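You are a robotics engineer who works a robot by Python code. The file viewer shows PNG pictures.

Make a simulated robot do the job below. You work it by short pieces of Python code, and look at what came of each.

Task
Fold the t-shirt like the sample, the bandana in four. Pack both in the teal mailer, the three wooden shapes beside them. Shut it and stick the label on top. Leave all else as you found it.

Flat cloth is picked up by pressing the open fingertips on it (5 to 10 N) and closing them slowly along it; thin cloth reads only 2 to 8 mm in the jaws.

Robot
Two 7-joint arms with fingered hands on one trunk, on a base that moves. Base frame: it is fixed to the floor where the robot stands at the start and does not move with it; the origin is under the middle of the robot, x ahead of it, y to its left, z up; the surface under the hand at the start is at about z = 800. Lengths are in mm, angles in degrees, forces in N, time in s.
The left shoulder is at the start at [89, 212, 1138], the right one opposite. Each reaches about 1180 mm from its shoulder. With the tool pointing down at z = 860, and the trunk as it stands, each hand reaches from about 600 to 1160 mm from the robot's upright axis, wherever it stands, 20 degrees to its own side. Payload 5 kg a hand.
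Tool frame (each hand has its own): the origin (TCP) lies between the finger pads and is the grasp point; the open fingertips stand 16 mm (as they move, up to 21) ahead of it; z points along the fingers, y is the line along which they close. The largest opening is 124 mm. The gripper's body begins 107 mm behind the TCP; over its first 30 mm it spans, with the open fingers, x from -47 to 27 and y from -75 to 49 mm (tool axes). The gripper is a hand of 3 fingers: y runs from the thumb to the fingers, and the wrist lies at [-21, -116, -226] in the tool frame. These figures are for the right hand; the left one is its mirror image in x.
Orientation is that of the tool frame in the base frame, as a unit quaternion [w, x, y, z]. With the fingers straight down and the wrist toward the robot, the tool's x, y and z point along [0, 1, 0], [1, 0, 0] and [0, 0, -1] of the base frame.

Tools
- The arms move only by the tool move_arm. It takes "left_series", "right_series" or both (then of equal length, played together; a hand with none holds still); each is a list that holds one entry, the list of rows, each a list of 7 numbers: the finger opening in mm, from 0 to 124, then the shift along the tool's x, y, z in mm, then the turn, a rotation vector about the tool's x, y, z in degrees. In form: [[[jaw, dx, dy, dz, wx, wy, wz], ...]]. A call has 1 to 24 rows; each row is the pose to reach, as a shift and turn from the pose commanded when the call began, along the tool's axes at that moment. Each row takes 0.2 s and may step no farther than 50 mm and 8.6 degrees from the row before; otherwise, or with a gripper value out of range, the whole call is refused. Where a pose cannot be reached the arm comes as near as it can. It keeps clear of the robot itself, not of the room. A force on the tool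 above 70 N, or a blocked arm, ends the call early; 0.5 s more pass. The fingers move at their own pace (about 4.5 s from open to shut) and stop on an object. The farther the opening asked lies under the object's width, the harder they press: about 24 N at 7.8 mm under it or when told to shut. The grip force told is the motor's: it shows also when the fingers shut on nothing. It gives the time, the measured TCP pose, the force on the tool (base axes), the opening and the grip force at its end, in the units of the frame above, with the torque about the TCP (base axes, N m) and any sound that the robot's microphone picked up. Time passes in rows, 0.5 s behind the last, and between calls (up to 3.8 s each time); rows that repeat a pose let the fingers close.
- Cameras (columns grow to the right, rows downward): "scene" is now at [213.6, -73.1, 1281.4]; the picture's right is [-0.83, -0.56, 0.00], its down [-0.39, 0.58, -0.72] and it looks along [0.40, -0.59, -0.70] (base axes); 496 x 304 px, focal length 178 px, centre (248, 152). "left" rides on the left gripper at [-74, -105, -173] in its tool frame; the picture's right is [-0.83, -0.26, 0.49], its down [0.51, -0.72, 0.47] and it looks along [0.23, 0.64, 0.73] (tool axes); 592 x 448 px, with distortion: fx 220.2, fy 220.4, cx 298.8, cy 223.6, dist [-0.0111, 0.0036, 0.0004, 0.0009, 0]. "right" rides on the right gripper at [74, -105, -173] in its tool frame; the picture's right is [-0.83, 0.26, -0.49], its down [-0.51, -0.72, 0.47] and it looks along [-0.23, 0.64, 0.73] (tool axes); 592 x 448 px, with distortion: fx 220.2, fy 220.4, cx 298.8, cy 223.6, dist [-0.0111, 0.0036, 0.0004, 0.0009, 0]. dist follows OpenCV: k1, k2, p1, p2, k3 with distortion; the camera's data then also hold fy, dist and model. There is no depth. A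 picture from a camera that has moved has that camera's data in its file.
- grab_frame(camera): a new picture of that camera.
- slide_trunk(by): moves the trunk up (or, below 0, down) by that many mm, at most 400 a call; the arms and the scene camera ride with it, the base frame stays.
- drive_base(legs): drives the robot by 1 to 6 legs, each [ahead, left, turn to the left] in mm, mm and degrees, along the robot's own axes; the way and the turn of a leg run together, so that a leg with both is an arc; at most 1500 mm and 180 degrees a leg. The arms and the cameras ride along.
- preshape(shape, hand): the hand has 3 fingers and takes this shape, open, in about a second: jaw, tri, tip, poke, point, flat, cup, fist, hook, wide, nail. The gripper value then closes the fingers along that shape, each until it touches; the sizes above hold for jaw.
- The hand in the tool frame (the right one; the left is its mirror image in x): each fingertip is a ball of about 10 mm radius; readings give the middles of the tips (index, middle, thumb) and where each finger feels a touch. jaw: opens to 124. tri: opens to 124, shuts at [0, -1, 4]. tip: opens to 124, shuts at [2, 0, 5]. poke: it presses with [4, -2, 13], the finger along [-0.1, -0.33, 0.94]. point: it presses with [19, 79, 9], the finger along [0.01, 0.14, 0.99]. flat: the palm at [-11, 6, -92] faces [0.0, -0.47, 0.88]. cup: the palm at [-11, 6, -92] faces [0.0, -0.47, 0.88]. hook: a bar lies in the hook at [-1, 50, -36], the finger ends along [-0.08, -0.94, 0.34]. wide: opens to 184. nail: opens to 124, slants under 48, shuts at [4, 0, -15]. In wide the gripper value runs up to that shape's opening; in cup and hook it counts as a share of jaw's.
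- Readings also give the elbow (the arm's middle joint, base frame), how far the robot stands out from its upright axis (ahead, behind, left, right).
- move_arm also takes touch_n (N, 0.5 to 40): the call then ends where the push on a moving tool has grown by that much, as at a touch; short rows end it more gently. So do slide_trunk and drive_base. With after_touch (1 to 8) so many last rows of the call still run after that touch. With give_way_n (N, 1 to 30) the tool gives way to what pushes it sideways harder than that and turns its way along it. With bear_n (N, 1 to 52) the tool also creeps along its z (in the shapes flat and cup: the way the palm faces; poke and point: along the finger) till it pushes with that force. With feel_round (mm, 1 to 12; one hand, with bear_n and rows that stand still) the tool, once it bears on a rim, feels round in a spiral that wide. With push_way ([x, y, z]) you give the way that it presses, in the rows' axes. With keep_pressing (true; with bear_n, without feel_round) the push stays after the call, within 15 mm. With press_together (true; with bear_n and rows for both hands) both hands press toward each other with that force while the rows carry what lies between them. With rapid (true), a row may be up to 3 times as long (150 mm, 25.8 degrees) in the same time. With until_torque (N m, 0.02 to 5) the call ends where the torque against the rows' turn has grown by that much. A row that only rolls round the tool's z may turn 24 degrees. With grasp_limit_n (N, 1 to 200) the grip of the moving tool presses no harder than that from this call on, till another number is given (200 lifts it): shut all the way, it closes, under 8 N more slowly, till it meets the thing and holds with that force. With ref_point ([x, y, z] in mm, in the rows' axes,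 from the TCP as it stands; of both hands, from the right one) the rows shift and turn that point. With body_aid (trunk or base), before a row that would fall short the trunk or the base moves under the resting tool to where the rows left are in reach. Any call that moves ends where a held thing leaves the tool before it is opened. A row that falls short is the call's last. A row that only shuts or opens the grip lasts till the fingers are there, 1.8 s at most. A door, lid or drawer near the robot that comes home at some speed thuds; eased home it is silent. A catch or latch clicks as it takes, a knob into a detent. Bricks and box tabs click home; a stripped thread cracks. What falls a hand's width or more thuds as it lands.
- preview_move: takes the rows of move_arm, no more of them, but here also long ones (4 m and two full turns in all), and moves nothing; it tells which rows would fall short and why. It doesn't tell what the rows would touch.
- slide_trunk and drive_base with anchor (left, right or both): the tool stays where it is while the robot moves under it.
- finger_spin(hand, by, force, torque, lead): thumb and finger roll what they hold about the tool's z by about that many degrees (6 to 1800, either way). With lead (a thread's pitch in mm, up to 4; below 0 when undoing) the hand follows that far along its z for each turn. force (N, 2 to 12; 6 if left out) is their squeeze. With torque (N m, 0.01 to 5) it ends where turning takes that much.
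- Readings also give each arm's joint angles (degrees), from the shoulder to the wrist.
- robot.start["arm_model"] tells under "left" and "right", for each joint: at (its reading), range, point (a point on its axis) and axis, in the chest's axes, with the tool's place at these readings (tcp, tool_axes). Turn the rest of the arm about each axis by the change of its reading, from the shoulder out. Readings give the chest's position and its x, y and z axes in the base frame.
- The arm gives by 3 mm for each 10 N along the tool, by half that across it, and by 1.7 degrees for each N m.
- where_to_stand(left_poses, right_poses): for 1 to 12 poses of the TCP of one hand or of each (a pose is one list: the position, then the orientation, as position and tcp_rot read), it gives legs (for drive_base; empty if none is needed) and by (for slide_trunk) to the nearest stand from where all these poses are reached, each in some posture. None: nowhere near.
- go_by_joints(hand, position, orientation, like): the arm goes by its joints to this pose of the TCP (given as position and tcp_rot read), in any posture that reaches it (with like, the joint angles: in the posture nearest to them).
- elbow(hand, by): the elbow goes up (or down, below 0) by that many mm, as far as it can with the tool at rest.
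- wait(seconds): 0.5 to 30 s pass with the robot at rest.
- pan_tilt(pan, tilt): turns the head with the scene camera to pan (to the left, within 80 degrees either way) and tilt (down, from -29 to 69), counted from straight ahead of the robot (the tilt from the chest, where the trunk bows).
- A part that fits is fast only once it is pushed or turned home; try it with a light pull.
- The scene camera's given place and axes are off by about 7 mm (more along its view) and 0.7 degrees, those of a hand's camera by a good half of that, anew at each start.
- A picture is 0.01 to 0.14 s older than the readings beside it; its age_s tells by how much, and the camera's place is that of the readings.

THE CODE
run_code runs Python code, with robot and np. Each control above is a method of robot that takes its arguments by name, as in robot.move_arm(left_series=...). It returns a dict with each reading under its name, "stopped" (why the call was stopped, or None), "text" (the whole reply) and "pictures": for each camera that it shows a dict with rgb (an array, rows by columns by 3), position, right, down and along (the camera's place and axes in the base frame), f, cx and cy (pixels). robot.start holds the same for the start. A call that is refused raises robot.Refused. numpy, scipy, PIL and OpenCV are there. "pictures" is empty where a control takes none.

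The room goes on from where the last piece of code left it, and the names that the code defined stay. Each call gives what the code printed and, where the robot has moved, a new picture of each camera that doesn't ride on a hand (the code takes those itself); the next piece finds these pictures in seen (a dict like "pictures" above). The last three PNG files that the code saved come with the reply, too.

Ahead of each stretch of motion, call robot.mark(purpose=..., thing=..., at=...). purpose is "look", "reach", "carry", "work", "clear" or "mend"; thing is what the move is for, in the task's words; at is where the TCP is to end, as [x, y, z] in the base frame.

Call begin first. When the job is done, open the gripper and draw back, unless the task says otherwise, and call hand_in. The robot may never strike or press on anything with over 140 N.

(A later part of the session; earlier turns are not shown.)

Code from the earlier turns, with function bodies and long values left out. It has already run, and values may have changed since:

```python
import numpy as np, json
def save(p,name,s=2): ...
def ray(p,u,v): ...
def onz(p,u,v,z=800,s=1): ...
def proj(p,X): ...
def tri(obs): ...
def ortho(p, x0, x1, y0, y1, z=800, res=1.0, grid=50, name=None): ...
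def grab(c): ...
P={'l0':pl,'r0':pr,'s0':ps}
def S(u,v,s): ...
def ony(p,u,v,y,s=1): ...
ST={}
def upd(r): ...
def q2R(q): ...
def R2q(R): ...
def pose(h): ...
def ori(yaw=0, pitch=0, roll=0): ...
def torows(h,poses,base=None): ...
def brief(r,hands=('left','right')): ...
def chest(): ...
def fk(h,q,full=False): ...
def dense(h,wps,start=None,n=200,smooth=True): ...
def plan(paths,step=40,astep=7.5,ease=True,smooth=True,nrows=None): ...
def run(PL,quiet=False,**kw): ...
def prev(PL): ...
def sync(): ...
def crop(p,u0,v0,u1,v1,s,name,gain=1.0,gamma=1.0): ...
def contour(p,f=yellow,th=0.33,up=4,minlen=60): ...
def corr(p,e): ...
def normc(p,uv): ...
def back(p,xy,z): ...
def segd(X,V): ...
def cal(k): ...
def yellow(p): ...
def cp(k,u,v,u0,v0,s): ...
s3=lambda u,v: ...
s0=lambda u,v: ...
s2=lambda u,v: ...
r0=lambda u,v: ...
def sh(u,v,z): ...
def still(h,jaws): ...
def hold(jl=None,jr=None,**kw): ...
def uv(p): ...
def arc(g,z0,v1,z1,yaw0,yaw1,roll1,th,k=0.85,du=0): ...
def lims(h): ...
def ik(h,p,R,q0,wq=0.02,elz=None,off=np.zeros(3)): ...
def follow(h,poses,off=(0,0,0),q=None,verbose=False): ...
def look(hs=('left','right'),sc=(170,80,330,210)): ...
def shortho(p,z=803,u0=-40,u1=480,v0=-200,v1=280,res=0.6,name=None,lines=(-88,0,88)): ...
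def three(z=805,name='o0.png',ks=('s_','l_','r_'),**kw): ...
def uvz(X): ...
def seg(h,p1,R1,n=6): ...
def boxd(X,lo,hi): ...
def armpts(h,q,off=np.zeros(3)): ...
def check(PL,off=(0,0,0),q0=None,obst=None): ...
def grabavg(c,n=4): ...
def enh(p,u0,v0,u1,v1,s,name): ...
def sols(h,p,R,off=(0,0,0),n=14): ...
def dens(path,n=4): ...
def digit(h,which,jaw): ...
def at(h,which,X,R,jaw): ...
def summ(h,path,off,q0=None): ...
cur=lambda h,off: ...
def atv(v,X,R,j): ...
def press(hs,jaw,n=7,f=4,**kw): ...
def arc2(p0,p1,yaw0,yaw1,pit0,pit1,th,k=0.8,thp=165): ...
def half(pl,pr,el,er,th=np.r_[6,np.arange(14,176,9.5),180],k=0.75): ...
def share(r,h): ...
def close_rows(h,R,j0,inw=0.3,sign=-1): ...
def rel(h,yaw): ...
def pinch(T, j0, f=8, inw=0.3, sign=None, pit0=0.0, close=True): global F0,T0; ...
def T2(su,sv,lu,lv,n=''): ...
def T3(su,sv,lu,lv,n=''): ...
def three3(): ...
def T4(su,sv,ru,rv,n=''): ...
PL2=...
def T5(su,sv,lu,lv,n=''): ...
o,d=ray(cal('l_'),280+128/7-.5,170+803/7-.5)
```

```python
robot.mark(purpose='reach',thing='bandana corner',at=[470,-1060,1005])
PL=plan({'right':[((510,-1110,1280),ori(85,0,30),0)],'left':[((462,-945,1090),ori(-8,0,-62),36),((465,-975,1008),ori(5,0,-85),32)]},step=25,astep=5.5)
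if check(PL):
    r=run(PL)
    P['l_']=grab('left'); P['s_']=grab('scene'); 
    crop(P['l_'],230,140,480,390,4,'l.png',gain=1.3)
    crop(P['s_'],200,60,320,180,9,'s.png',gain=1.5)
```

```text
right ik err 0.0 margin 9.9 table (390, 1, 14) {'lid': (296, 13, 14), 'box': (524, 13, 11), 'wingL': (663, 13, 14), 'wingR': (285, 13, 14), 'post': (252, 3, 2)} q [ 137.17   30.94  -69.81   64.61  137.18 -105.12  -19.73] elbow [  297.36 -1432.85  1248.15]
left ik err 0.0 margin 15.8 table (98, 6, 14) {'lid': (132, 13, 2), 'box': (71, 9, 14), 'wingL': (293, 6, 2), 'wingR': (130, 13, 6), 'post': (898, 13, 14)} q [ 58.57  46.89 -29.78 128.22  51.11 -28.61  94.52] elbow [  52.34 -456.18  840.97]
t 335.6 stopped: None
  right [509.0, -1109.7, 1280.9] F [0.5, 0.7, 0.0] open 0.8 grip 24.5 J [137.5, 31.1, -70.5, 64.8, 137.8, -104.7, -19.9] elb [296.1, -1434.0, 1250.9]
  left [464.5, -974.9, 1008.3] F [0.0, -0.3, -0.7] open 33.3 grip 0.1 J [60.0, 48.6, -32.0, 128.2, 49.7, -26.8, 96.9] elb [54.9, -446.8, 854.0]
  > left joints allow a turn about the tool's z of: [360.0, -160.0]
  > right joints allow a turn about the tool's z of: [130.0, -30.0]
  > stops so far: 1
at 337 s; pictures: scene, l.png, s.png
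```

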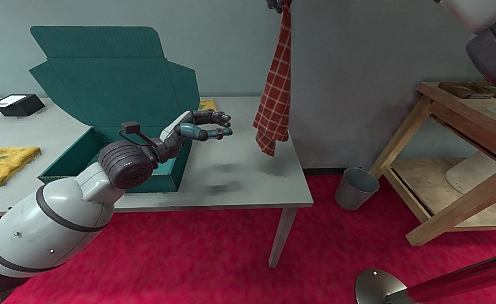

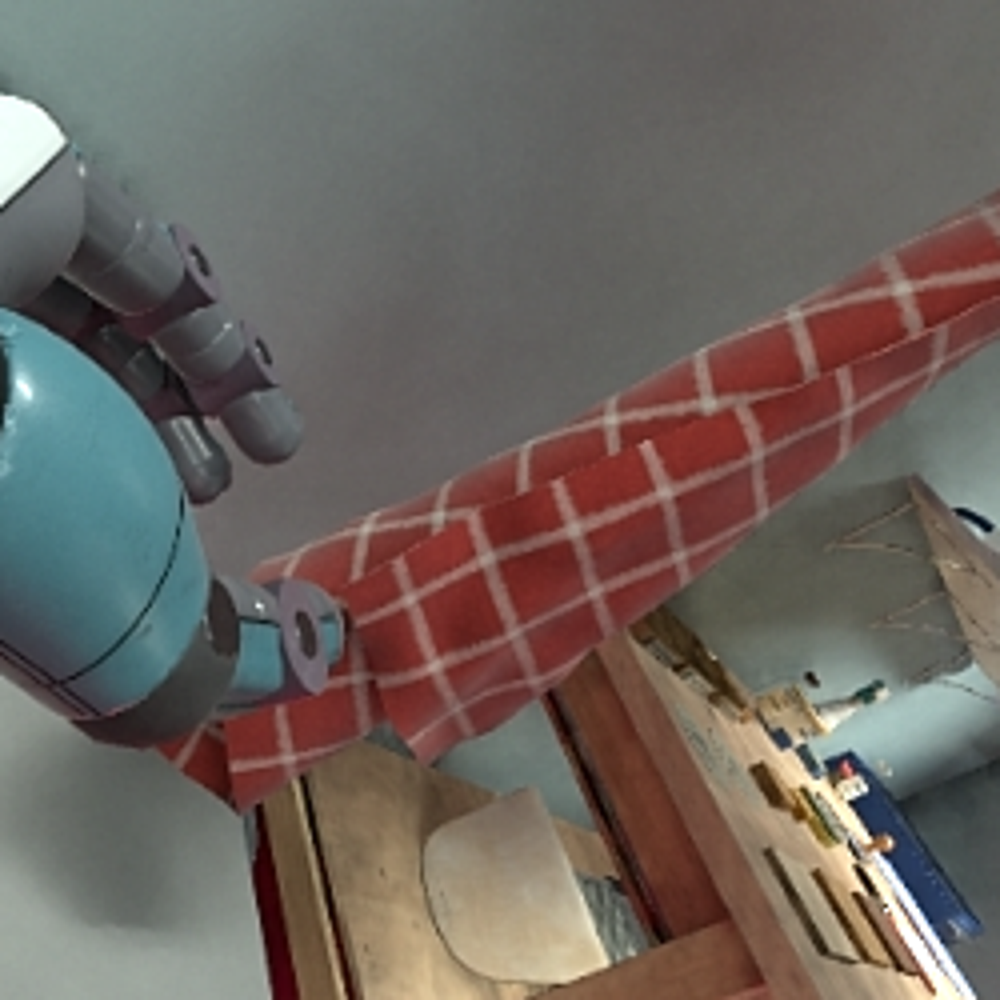

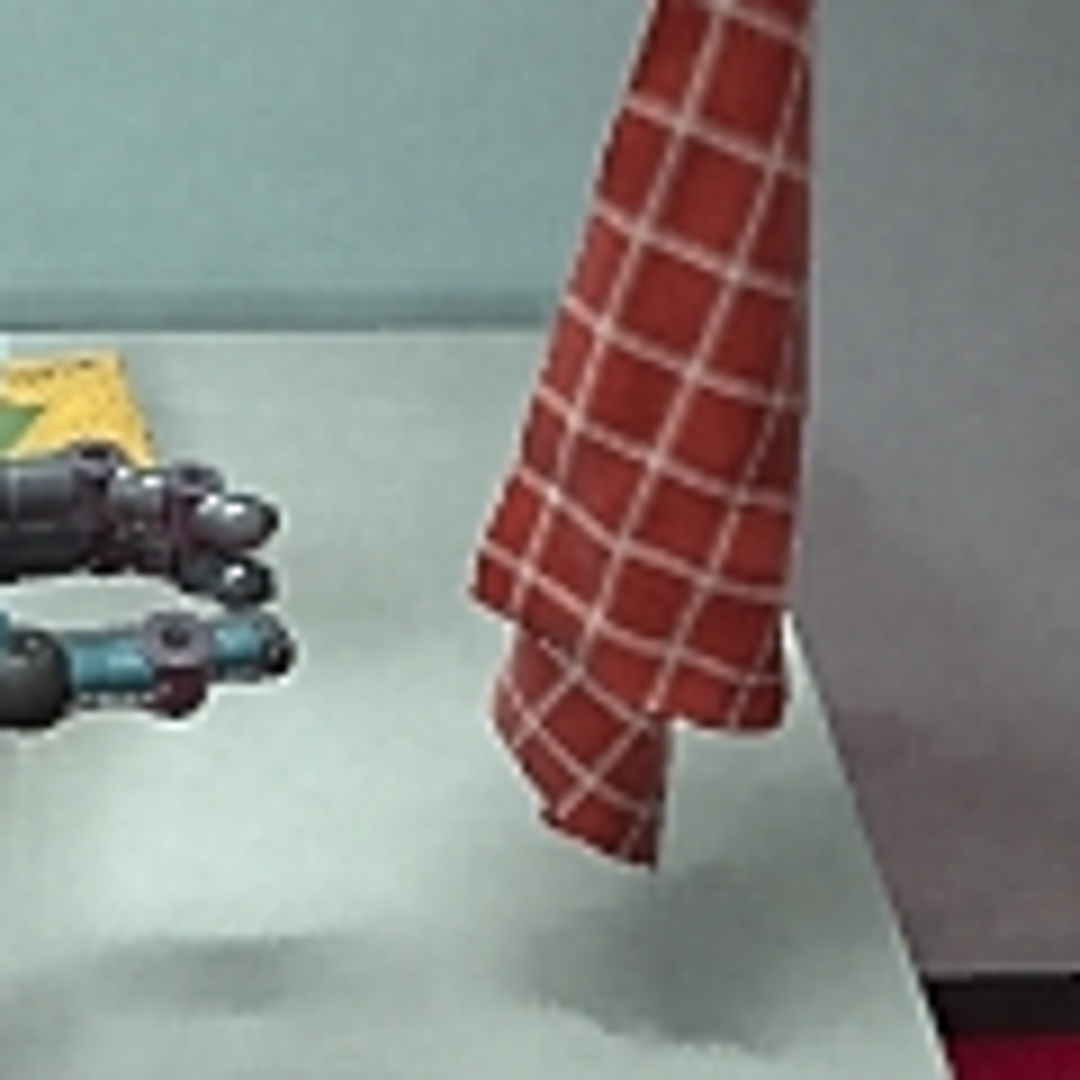

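```python
P['l_']=grabavg('left',3); P['s_']=grabavg('scene',3)
crop(P['l_'],270,220,430,360,7,'l.png',gain=1.3)
crop(P['s_'],240,95,300,165,14,'s.png',gain=1.5)
```

```text
at 338 s; pictures: l.png, s.png
```

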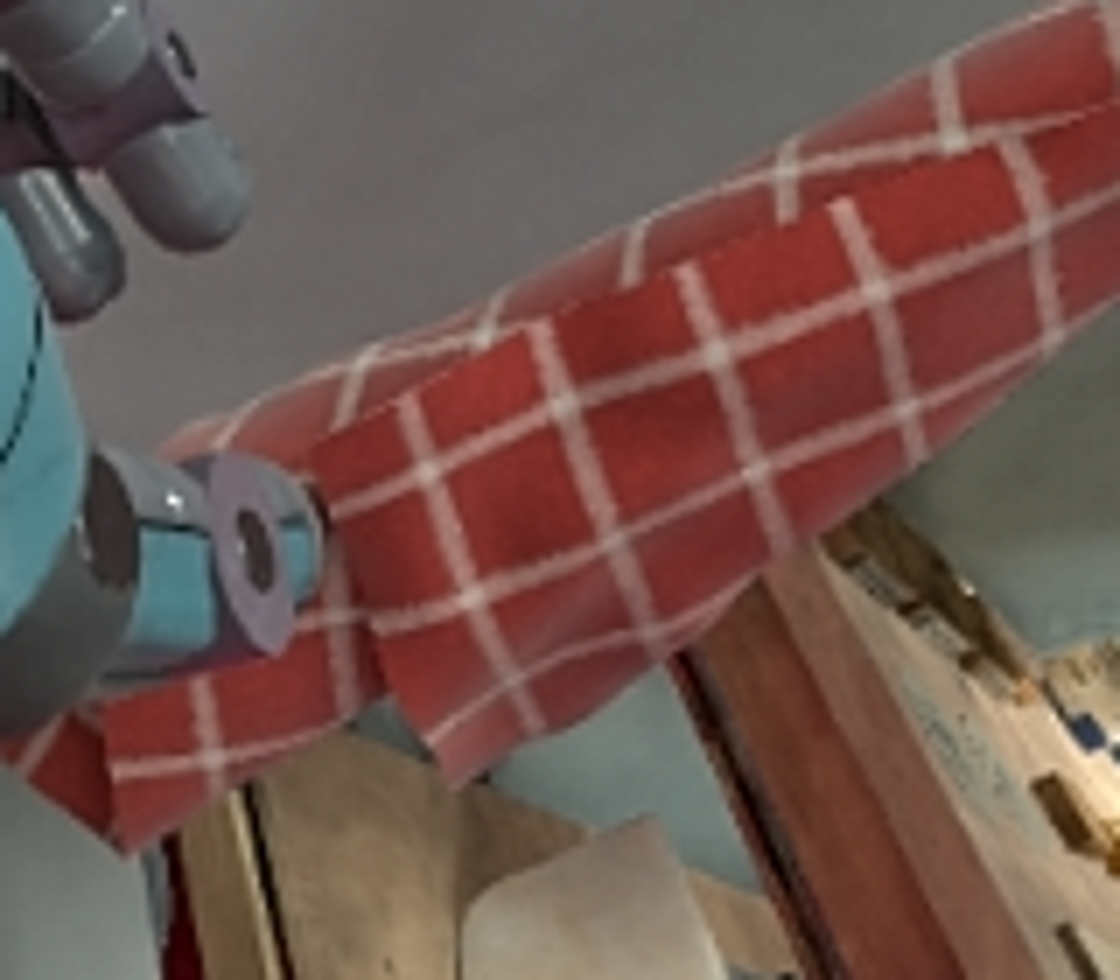

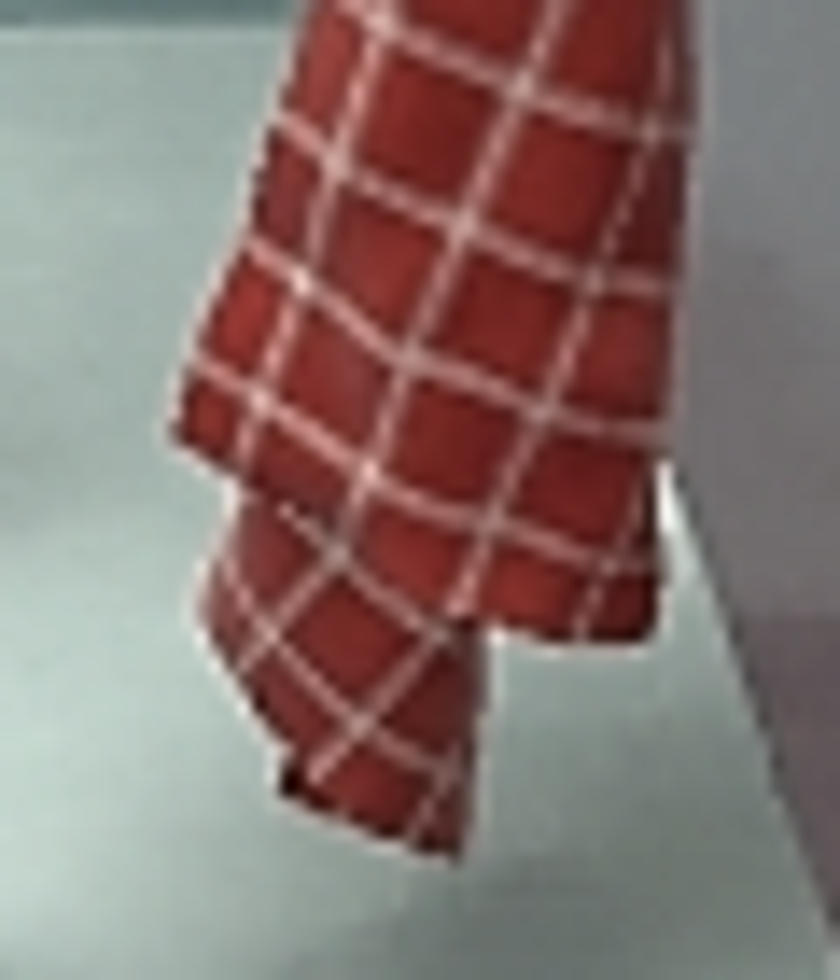

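```python
def T6(su,sv,lu,lv,n=''):
    X,e=tri([cp('s_',su,sv,240,95,14),cp('l_',lu,lv,270,220,7)]);print(n,X,round(e[0],1));return X
T6(172,438,312,445,'C')
T6(193,362,405,398,'e1'); T6(247,238,537,325,'e2')
T6(260,402,430,470,'x11'); T6(368,475,472,598,'x12'); T6(303,285,565,408,'x21'); T6(408,360,615,540,'x22'); T6(487,522,520,680,'x13')
T6(240,470,332,510,'b1'); T6(345,540,375,628,'b2')
T6(360,720,215,762,'lobe x'); T6(312,780,112,772,'lobe edge'); T6(435,635,345,615,'lobe?'); T6(460,860,128,855,'lobe tip')
T6(200,600,175,440,'lobe left')
for uv_ in [(345,420),(370,365),(485,335),(630,280),(785,180)]:
    o,d=ray(cal('l_'),270+uv_[0]/7,220+uv_[1]/7); print(uv_,[ (o+d*(y-o[1])/d[1]).round() for y in(-1070,-1085,-1100)])
```

```text
C [  490.37 -1055.17   986.8 ] 0.9
e1 [  491.25 -1059.35  1005.89] 0.5
e2 [  497.04 -1070.49  1032.  ] 0.4
x11 [  483.35 -1073.03  1000.42] 0.5
x12 [  467.16 -1094.41   991.58] 0.9
x21 [  484.92 -1080.9   1027.6 ] 0.5
x22 [  466.37 -1100.31  1020.64] 0.4
x13 [  458.14 -1118.81   985.44] 0.4
b1 [  485.   -1069.68   980.59] 1.7
b2 [  470.   -1091.21   971.81] 1.6
lobe x [  463.67 -1096.82   925.33] 1.7
lobe edge [  467.54 -1087.67   905.11] 0.9
lobe? [  481.82 -1115.92   946.59] 7.7
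lobe tip [  465.56 -1125.04   878.77] 0.8
lobe left [  507.24 -1064.46   942.95] 10.3
(345, 420) [array([  499., -1070.,   988.]), array([  508., -1085.,   982.]), array([  517., -1100.,   975.])]
(370, 365) [array([  507., -1070.,   997.]), array([  517., -1085.,   991.]), array([  526., -1100.,   985.])]
(485, 335) [array([  499., -1070.,  1022.]), array([  509., -1085.,  1017.]), array([  518., -1100.,  1013.])]
(630, 280) [array([  494., -1070.,  1052.]), array([  503., -1085.,  1049.]), array([  512., -1100.,  1046.])]
(785, 180) [array([  495., -1070.,  1085.]), array([  504., -1085.,  1084.]), array([  513., -1100.,  1083.])]
at 338 s; pictures: none, as the robot has not moved
```

```python
RC=ori(-12,0,-86)
PL=plan({'left':[at('left','index',(497,-1035,1003),RC,30),at('left','index',(490,-1069,1003),RC,26)]},step=20)
if check(PL):
    r=run(PL)
    P['l_']=grab('left'); P['s_']=grab('scene')
    crop(P['l_'],250,190,410,340,7,'l.png',gain=1.3)
    crop(P['s_'],230,95,300,165,14,'s.png',gain=1.5)
```

```text
left ik err 0.0 margin 18.7 table (65, 5, 5) {'lid': (148, 13, 1), 'box': (17, 6, 5), 'wingL': (337, 6, 3), 'wingR': (117, 13, 2), 'post': (822, 13, 5)} q [ 71.47  42.11 -43.87 117.17  85.51 -25.19  62.59] elbow [ 129.53 -490.46  859.24]
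t 339.6 stopped: None
  left [468.3, -1059.3, 995.7] F [-0.2, 0.0, -0.7] open 25.2 grip 0.1 J [82.0, 48.3, -58.0, 117.4, 89.3, -14.7, 64.5] elb [149.0, -456.1, 924.0]
  > left joints allow a turn about the tool's z of: [0.0, -170.0]
  > stops so far: 1
at 341 s; pictures: scene, l.png, s.png
```

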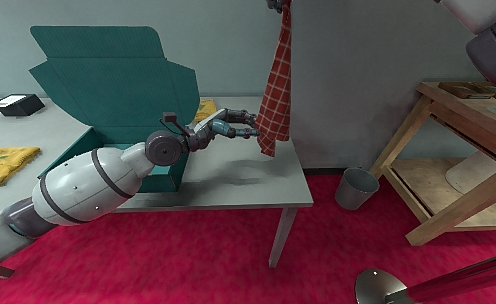

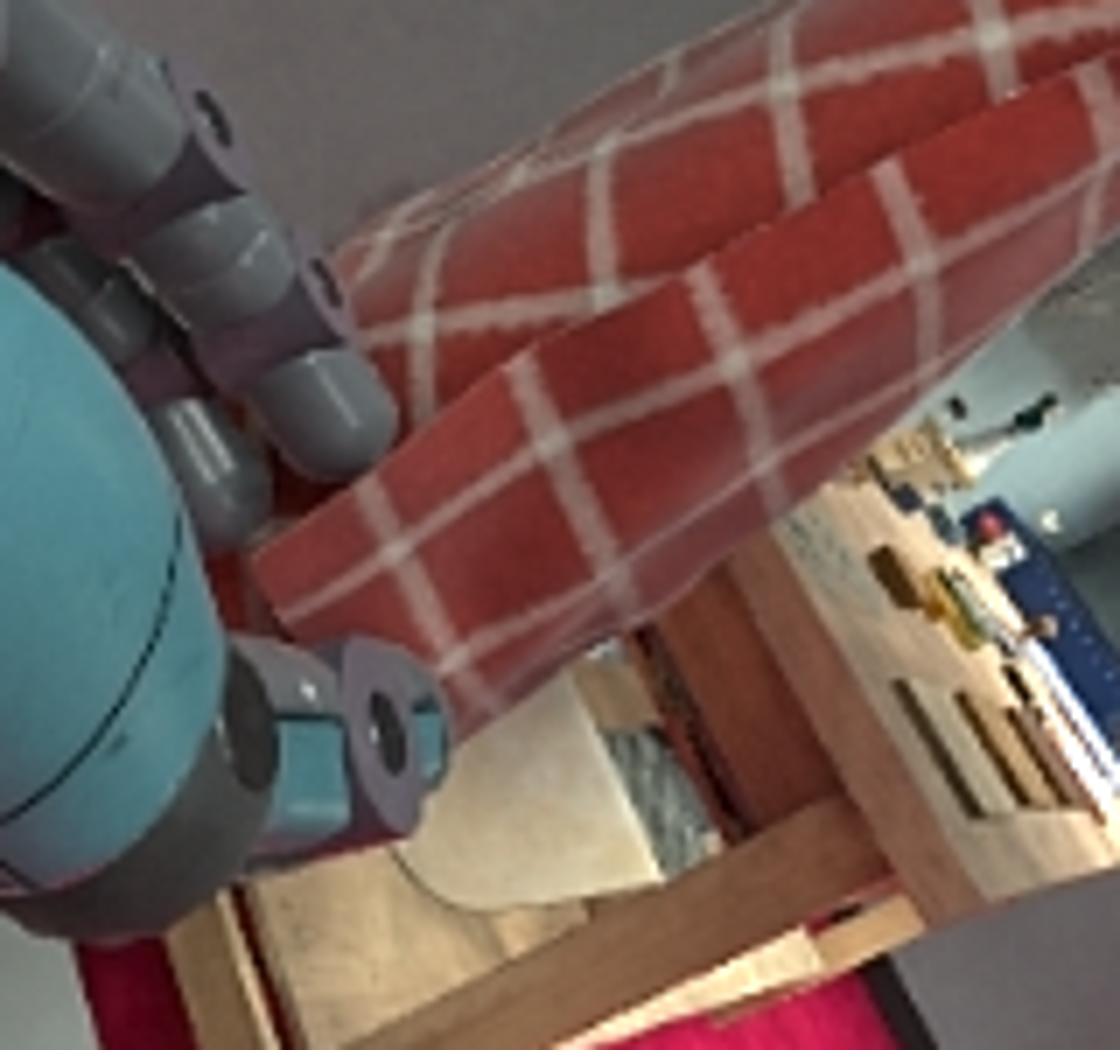

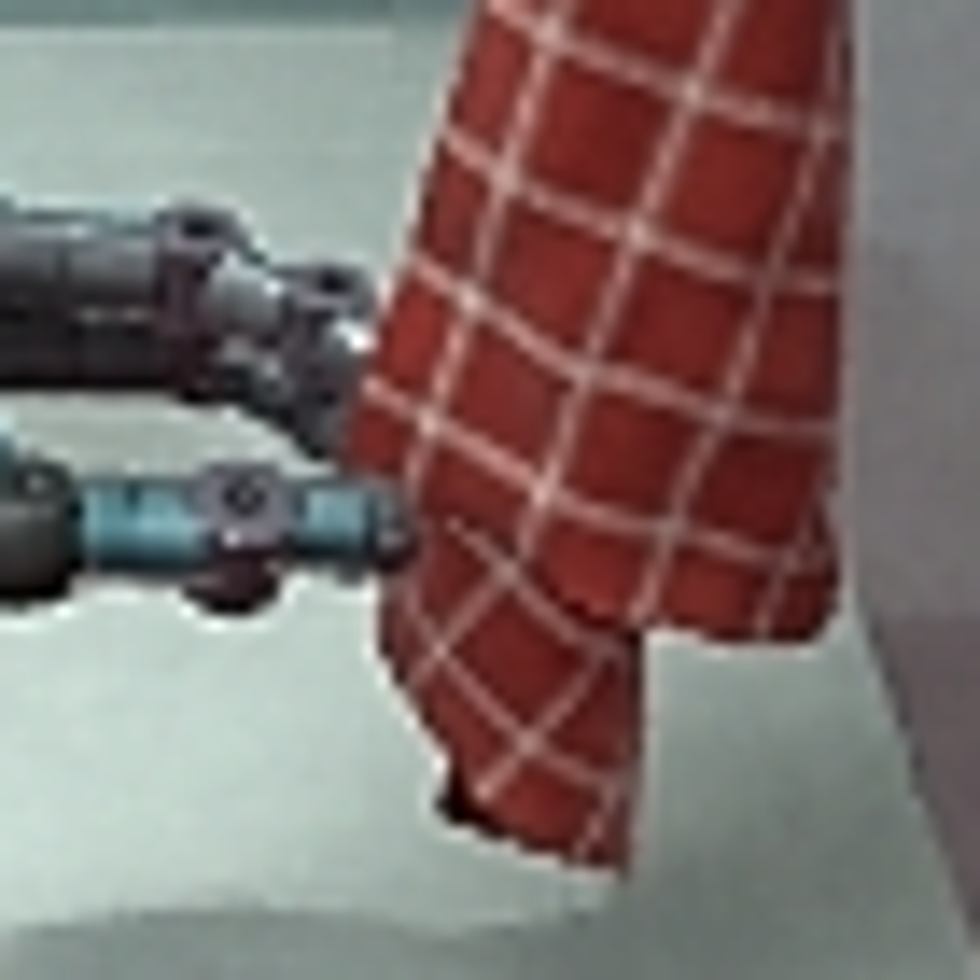

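```python
def T7(su,sv,lu,lv,n=''):
    X,e=tri([cp('s_',su,sv,230,95,14),cp('l_',lu,lv,250,190,7)]);print(n,X,round(e[0],1),'tool',pose('left')[1].inv().apply(X-pose('left')[0]));return X
T7(338,465,250,562,'C');T7(362,385,365,487,'e1');T7(430,418,393,550,'x11');T7(468,300,550,445,'x21');T7(542,497,455,662,'x12');T7(410,490,280,617,'b1')
T7(375,530,395,745,'thumb')
print(ST['left_fingertips'])
p,R=pose('left'); tips=[p+R.apply(t) for t in ST['left_fingertips']]; print(tips)
print((proj(cal('l_'),tips)-[250,190]+0.5)*7); print((proj(cal('s_'),tips)-[230,95]+0.5)*14)
```

```text
C [  474.5  -1058.8    988.41] 2.6 tool [ 7.4   5.96 -1.27]
e1 [  476.78 -1063.72  1007.03] 2.4 tool [-11.47   9.22   1.79]
x11 [  471.41 -1077.54  1001.68] 2.5 tool [-7.13  6.83 16.76]
x21 [  474.84 -1084.55  1028.28] 1.9 tool [-34.09  11.66  21.07]
x12 [  457.01 -1099.82   993.09] 0.6 tool [-0.27 -2.66 42.06]
b1 [  470.75 -1073.82   982.89] 3.5 tool [11.84  5.39 14.54]
thumb [  442.61 -1063.03   995.74] 1.6 tool [ -0.67 -24.36   8.94]
[[-8.1, 22.0, 4.2], [14.3, 21.4, 5.1], [0.0, -20.2, 2.8]]
[array([  488.83, -1068.49,  1003.51]), array([  488.4 , -1067.75,   981.1 ]), array([  447.96, -1057.85,   995.49])]
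[[339.67 420.2 ]
 [223.12 495.93]
 [367.28 697.19]]
[[377.06 378.84]
 [369.84 467.17]
 [345.53 524.78]]
at 341 s; pictures: none, as the robot has not moved
```

```python
I=np.array([490,-1069,1003.])+RC.apply([-1,-1,11])
rows=[at('left','index',np.array([490,-1069,1003.])+RC.apply([-0.5,0,6]),RC,26)]+[at('left','index',I,RC,j) for j in (22,17,11,5,0,0)]
r=run({'left':rows})
robot.mark(purpose='work',thing='bandana',at=[455,-1010,1040])
p,R=pose('left')
PL=plan({'left':[(p+np.array([-8,20,8]),RC,0),(p+np.array([-12,60,45]),ori(-12,0,-72),0)]},step=20)
if check(PL): r=run(PL)
P['l_']=grab('left'); P['s_']=grab('scene')
crop(P['l_'],200,120,500,390,4,'l.png',gain=1.3)
crop(P['s_'],200,0,330,175,6,'s.png',gain=1.4)
```

```text
t 343.4 stopped: None
  left [477.8, -1072.5, 995.9] F [-0.1, 0.0, -0.6] open 0.0 grip 3.3 J [82.8, 46.2, -58.5, 115.9, 86.9, -15.2, 66.4] elb [160.0, -469.0, 920.1]
  > left joints allow a turn about the tool's z of: [0.0, -170.0]
  > stops so far: 1
left ik err 0.0 margin 23.4 table (90, 6, 0) {'lid': (157, 13, 4), 'box': (24, 6, 0), 'wingL': (317, 6, 4), 'wingR': (122, 13, 3), 'post': (820, 13, 0)} q [ 91.32  54.45 -56.92 120.63  86.32 -28.64  69.62] elbow [ 146.92 -421.06  991.4 ]
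t 346.0 stopped: None
  left [464.9, -1013.6, 1041.6] F [-0.3, -0.1, -0.6] open 0.0 grip 23.9 J [91.9, 54.7, -57.7, 120.8, 86.1, -28.0, 70.2] elb [146.9, -420.0, 993.9]
  > left joints allow a turn about the tool's z of: [10.0, -160.0]
  > stops so far: 1
at 348 s; pictures: scene, l.png, s.png
```

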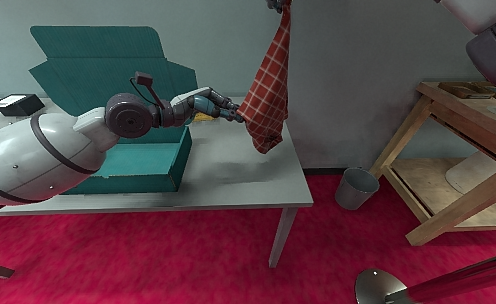

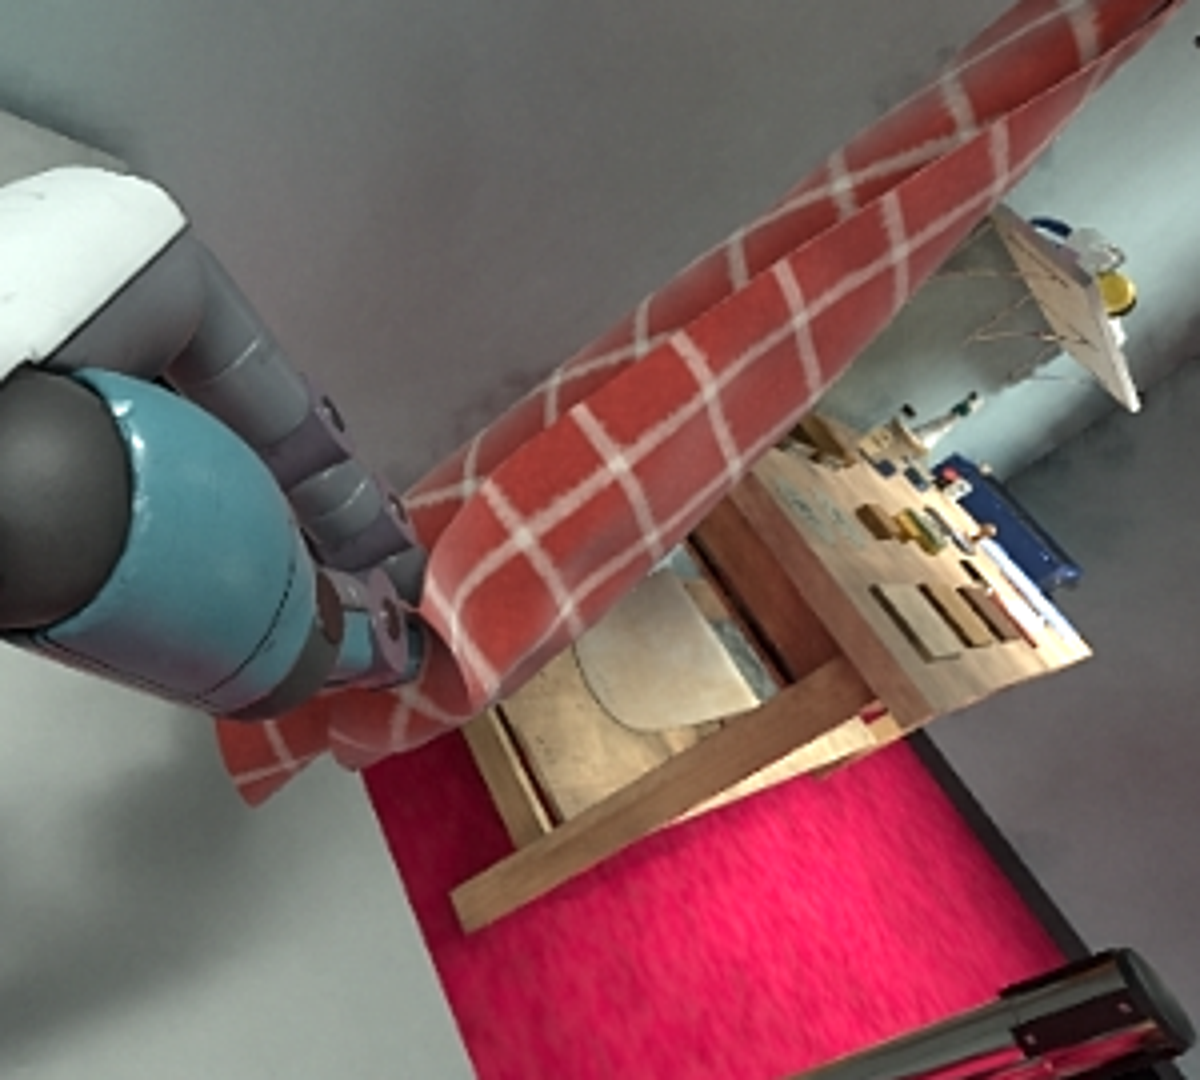

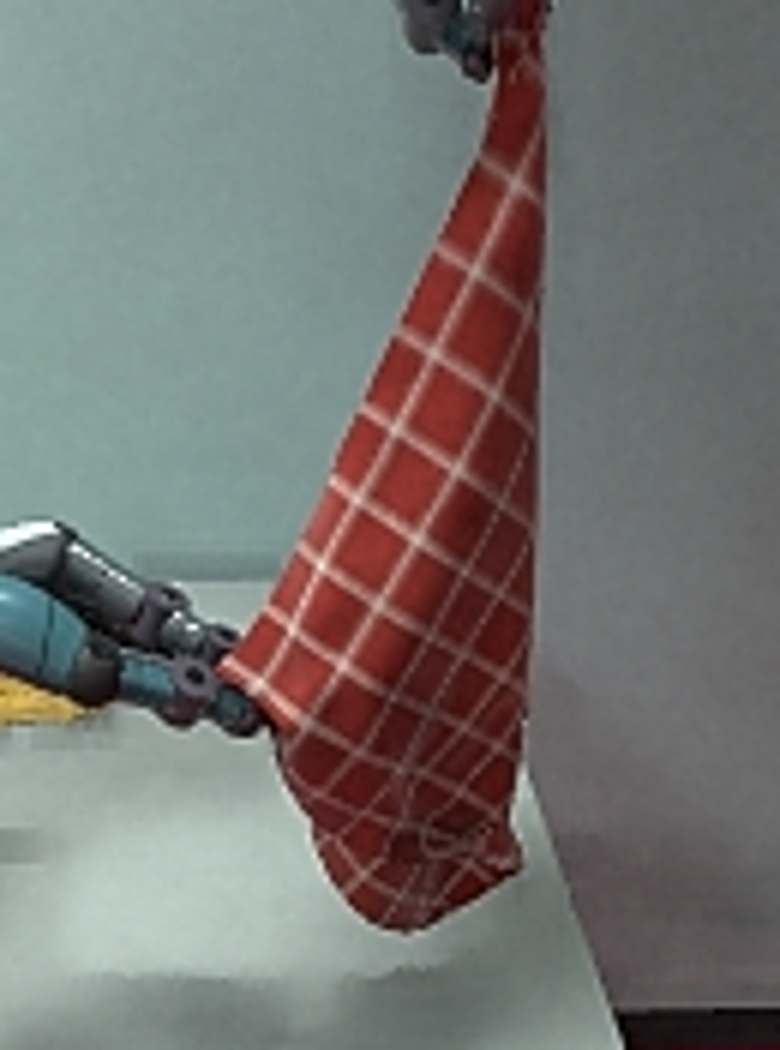

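```python
robot.mark(purpose='work',thing='bandana',at=[440,-925,1160])
L=[((455,-955,1095),ori(-10,0,-48),0),((440,-925,1165),ori(-8,0,-18),0)]
Rr=[((480,-1165,1240),ori(48,0,33),0),((446,-1200,1170),ori(8,0,38),0)]
PL=plan({'left':L,'right':Rr},step=22,astep=6)
print([round(np.linalg.norm(a[0]-b[0])) for a,b in zip(PL['left'],PL['right'])])
if check(PL): 
    r=run(PL)
    look(sc=(160,20,360,210))
```

```text
[260, 257, 256, 255, 256, 256, 257, 258, 260, 263, 266, 270, 273, 275]
left ik err 0.0 margin 20.6 table (184, 4, 0) {'lid': (149, 13, 3), 'box': (118, 6, 0), 'wingL': (315, 6, 1), 'wingR': (123, 13, 0), 'post': (873, 13, 0)} q [127.99  50.48 -62.26 121.37  82.16 -84.3   69.03] elbow [ 207.55 -443.67 1178.31]
right ik err 0.0 margin 12.5 table (395, 1, 0) {'lid': (303, 13, 0), 'box': (526, 13, 0), 'wingL': (671, 13, 0), 'wingR': (289, 13, 0), 'post': (160, 3, 13)} q [137.34  72.6  -79.4  118.66 103.78 -57.57  54.59] elbow [   55.23 -1662.45  1184.97]
t 351.9 stopped: None
  left [439.7, -925.4, 1165.2] F [-0.1, 0.0, -0.4] open 0.0 grip 24.5 J [127.7, 50.3, -61.9, 121.4, 82.1, -84.7, 69.0] elb [208.9, -445.0, 1178.0]
  right [446.1, -1199.6, 1170.2] F [-0.2, 0.8, 0.8] open 0.0 grip 23.7 J [138.4, 72.7, -80.6, 118.7, 104.1, -57.3, 54.7] elb [54.0, -1663.0, 1188.0]
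  > left joints allow a turn about the tool's z of: [220.0, -130.0]
  > right joints allow a turn about the tool's z of: [150.0, -200.0]
  > stops so far: 1
at 355 s; pictures: scene, l.png, r.png, s.png
```

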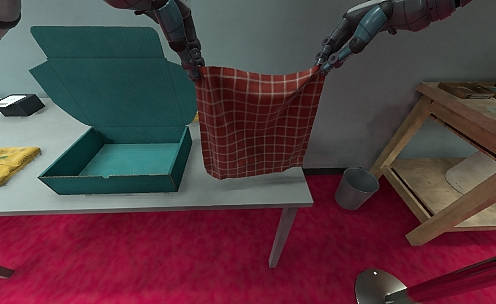

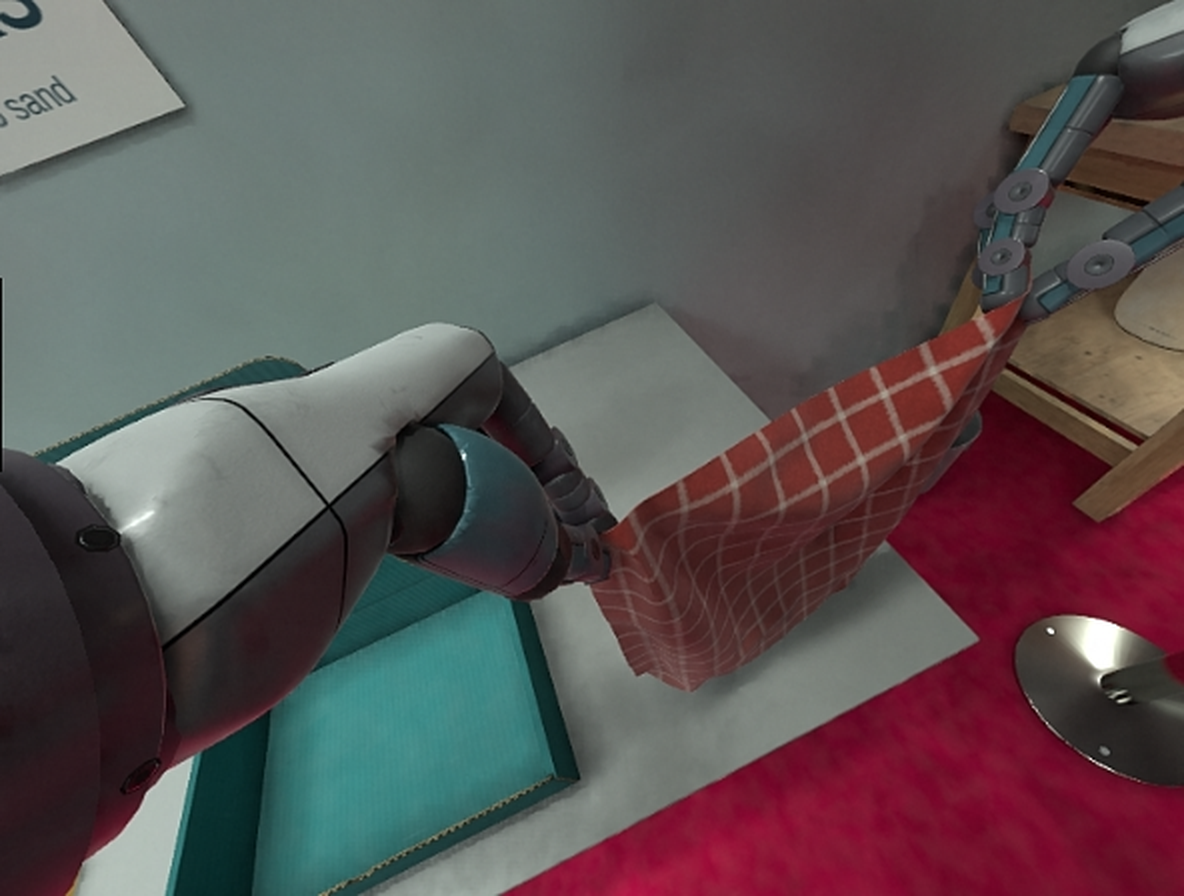

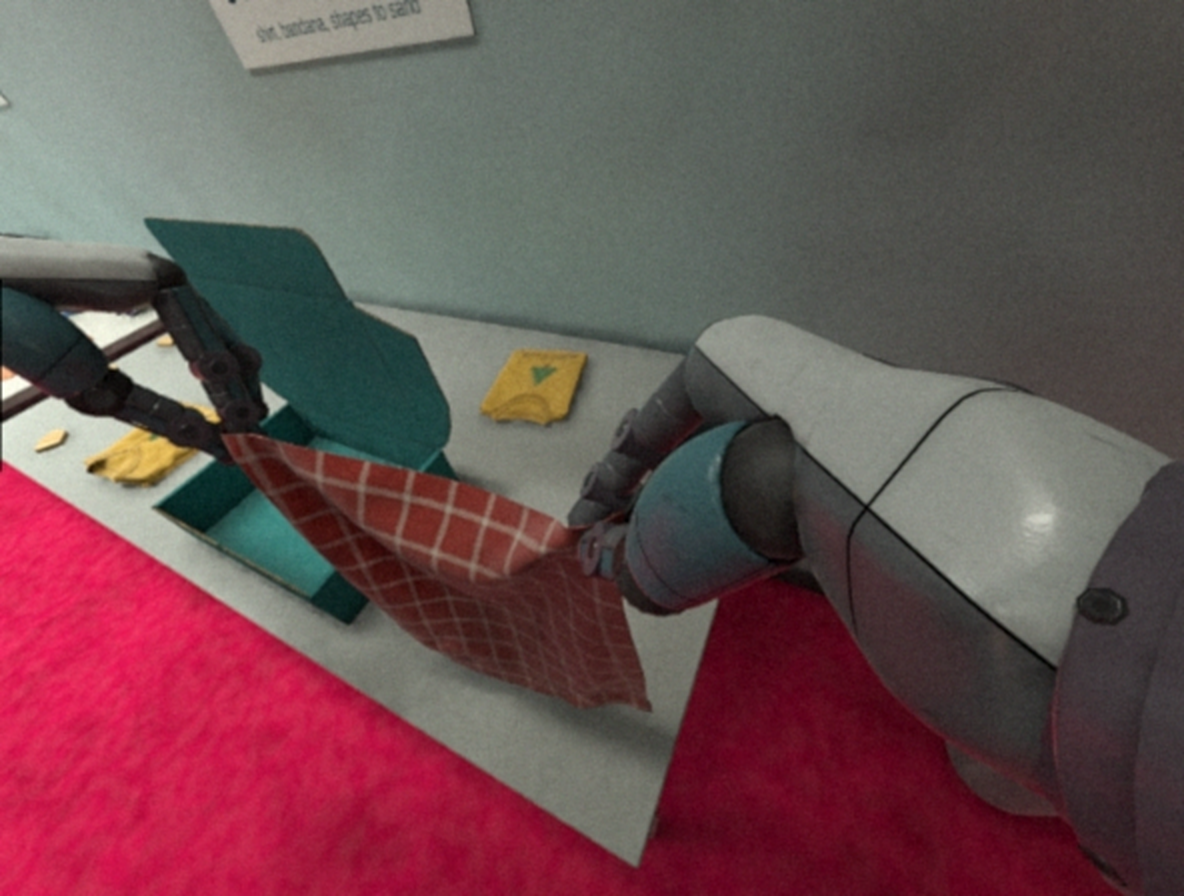

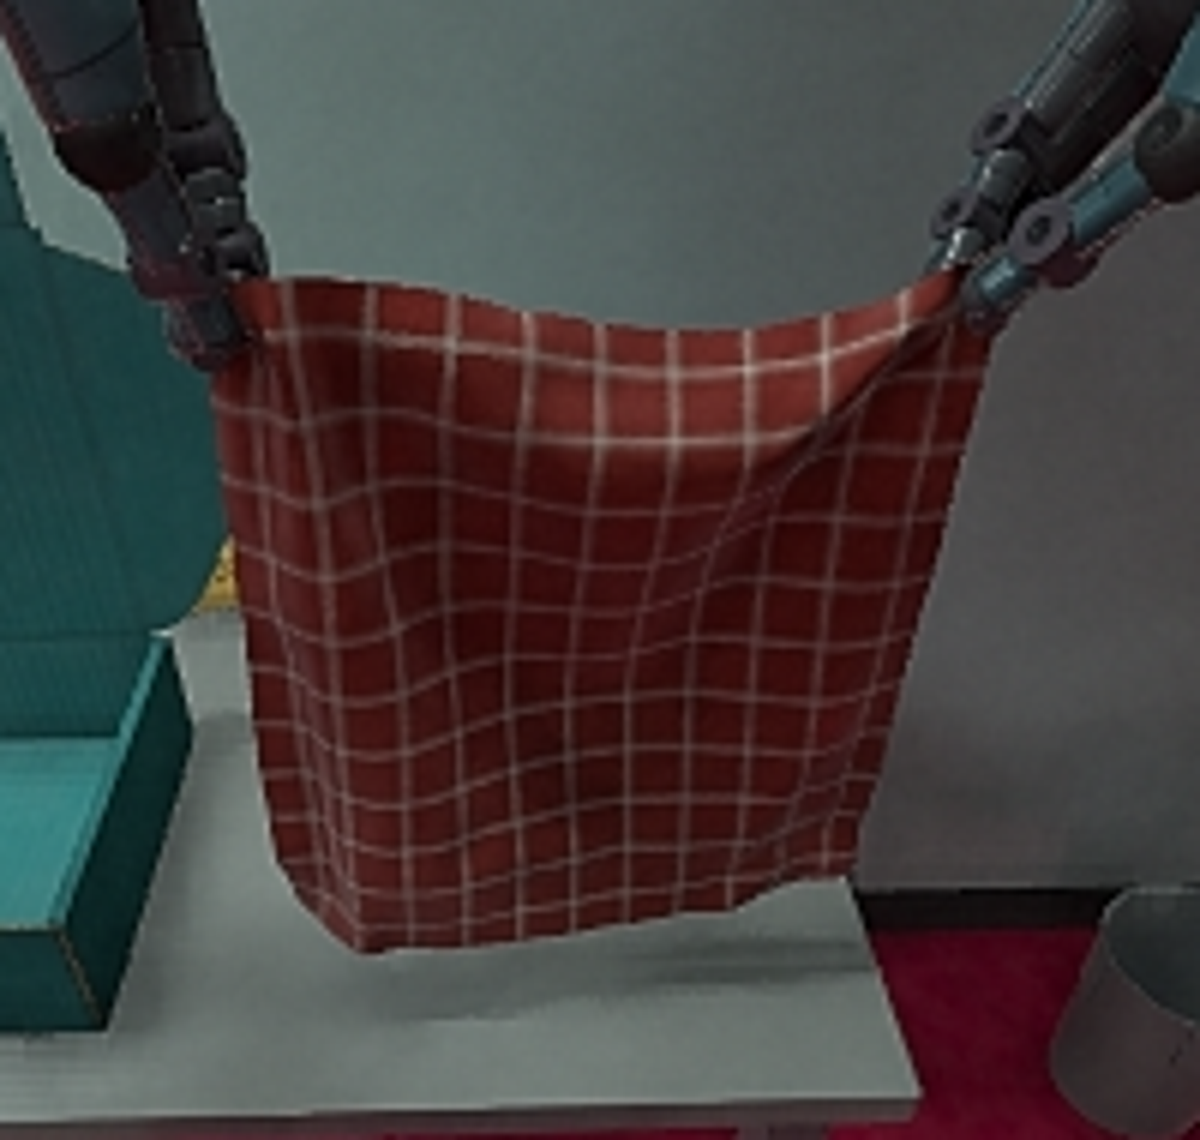

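```python
def S6(u,v): return cp('s_',u,v,160,20,6)
def Lf(u,v): return cp('l_',u,v,0,0,2)
def Rt(u,v): return cp('r_',u,v,0,0,2)
print('BL',tri([S6(280,860),Lf(636,675)]))
print('ridge',tri([S6(360,950),Lf(690,691)]))
print('BR',tri([S6(855,875),Rt(651,711)]))
pts=[]
for (su,sv),(lu,lv) in zip([(290,280),(372,285),(455,293),(528,312),(600,323),(672,330),(748,330),(827,315),(903,293)],[(630,515),(680,484),(722,457),(757,432),(792,410),(828,390),(872,367),(921,345),(977,317)]):
    X,e=tri([S6(su,sv),Lf(lu,lv)]); pts.append(X); print(X,round(e[0],1))
pts=np.array(pts); d=np.linalg.norm(np.diff(pts,axis=0),axis=1); print(d,d.sum(),np.linalg.norm(pts[0]-pts[-1]))
```

```text
BL (array([ 442.  , -905.76,  885.62]), [1.4333712646579035, 1.4333712646578034])
ridge (array([ 414.14, -945.85,  841.81]), [0.36237949488223753, 0.3623794948822353])
BR (array([  446.58, -1221.08,   852.89]), [7.494169291279652, 7.494169291279331])
[ 436.79 -950.82 1175.85] 3.7
[ 441.42 -979.55 1172.26] 2.8
[  448.07 -1008.38  1166.51] 3.4
[  458.01 -1036.72  1156.45] 2.4
[  464.68 -1065.69  1149.76] 2.0
[  468.72 -1095.27  1145.17] 1.9
[  468.73 -1126.66  1145.2 ] 1.0
[  462.95 -1155.26  1151.86] 1.6
[  455.29 -1181.24  1162.74] 0.6
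[29.32 30.14 31.67 30.47 30.2  31.39 29.93 29.19] 242.32392088645963 231.53992927428868
at 355 s; pictures: none, as the robot has not moved
```

```python
P['l_']=grabavg('left',3); P['r_']=grabavg('right',3); P['s_']=grabavg('scene',3)
crop(P['l_'],290,280,400,360,10,'l.png',gain=1.8)
crop(P['r_'],180,280,340,370,7,'r.png',gain=2.4)
crop(P['s_'],192,130,312,190,10,'s.png',gain=2.0)
```

```text
at 356 s; pictures: l.png, r.png, s.png
```

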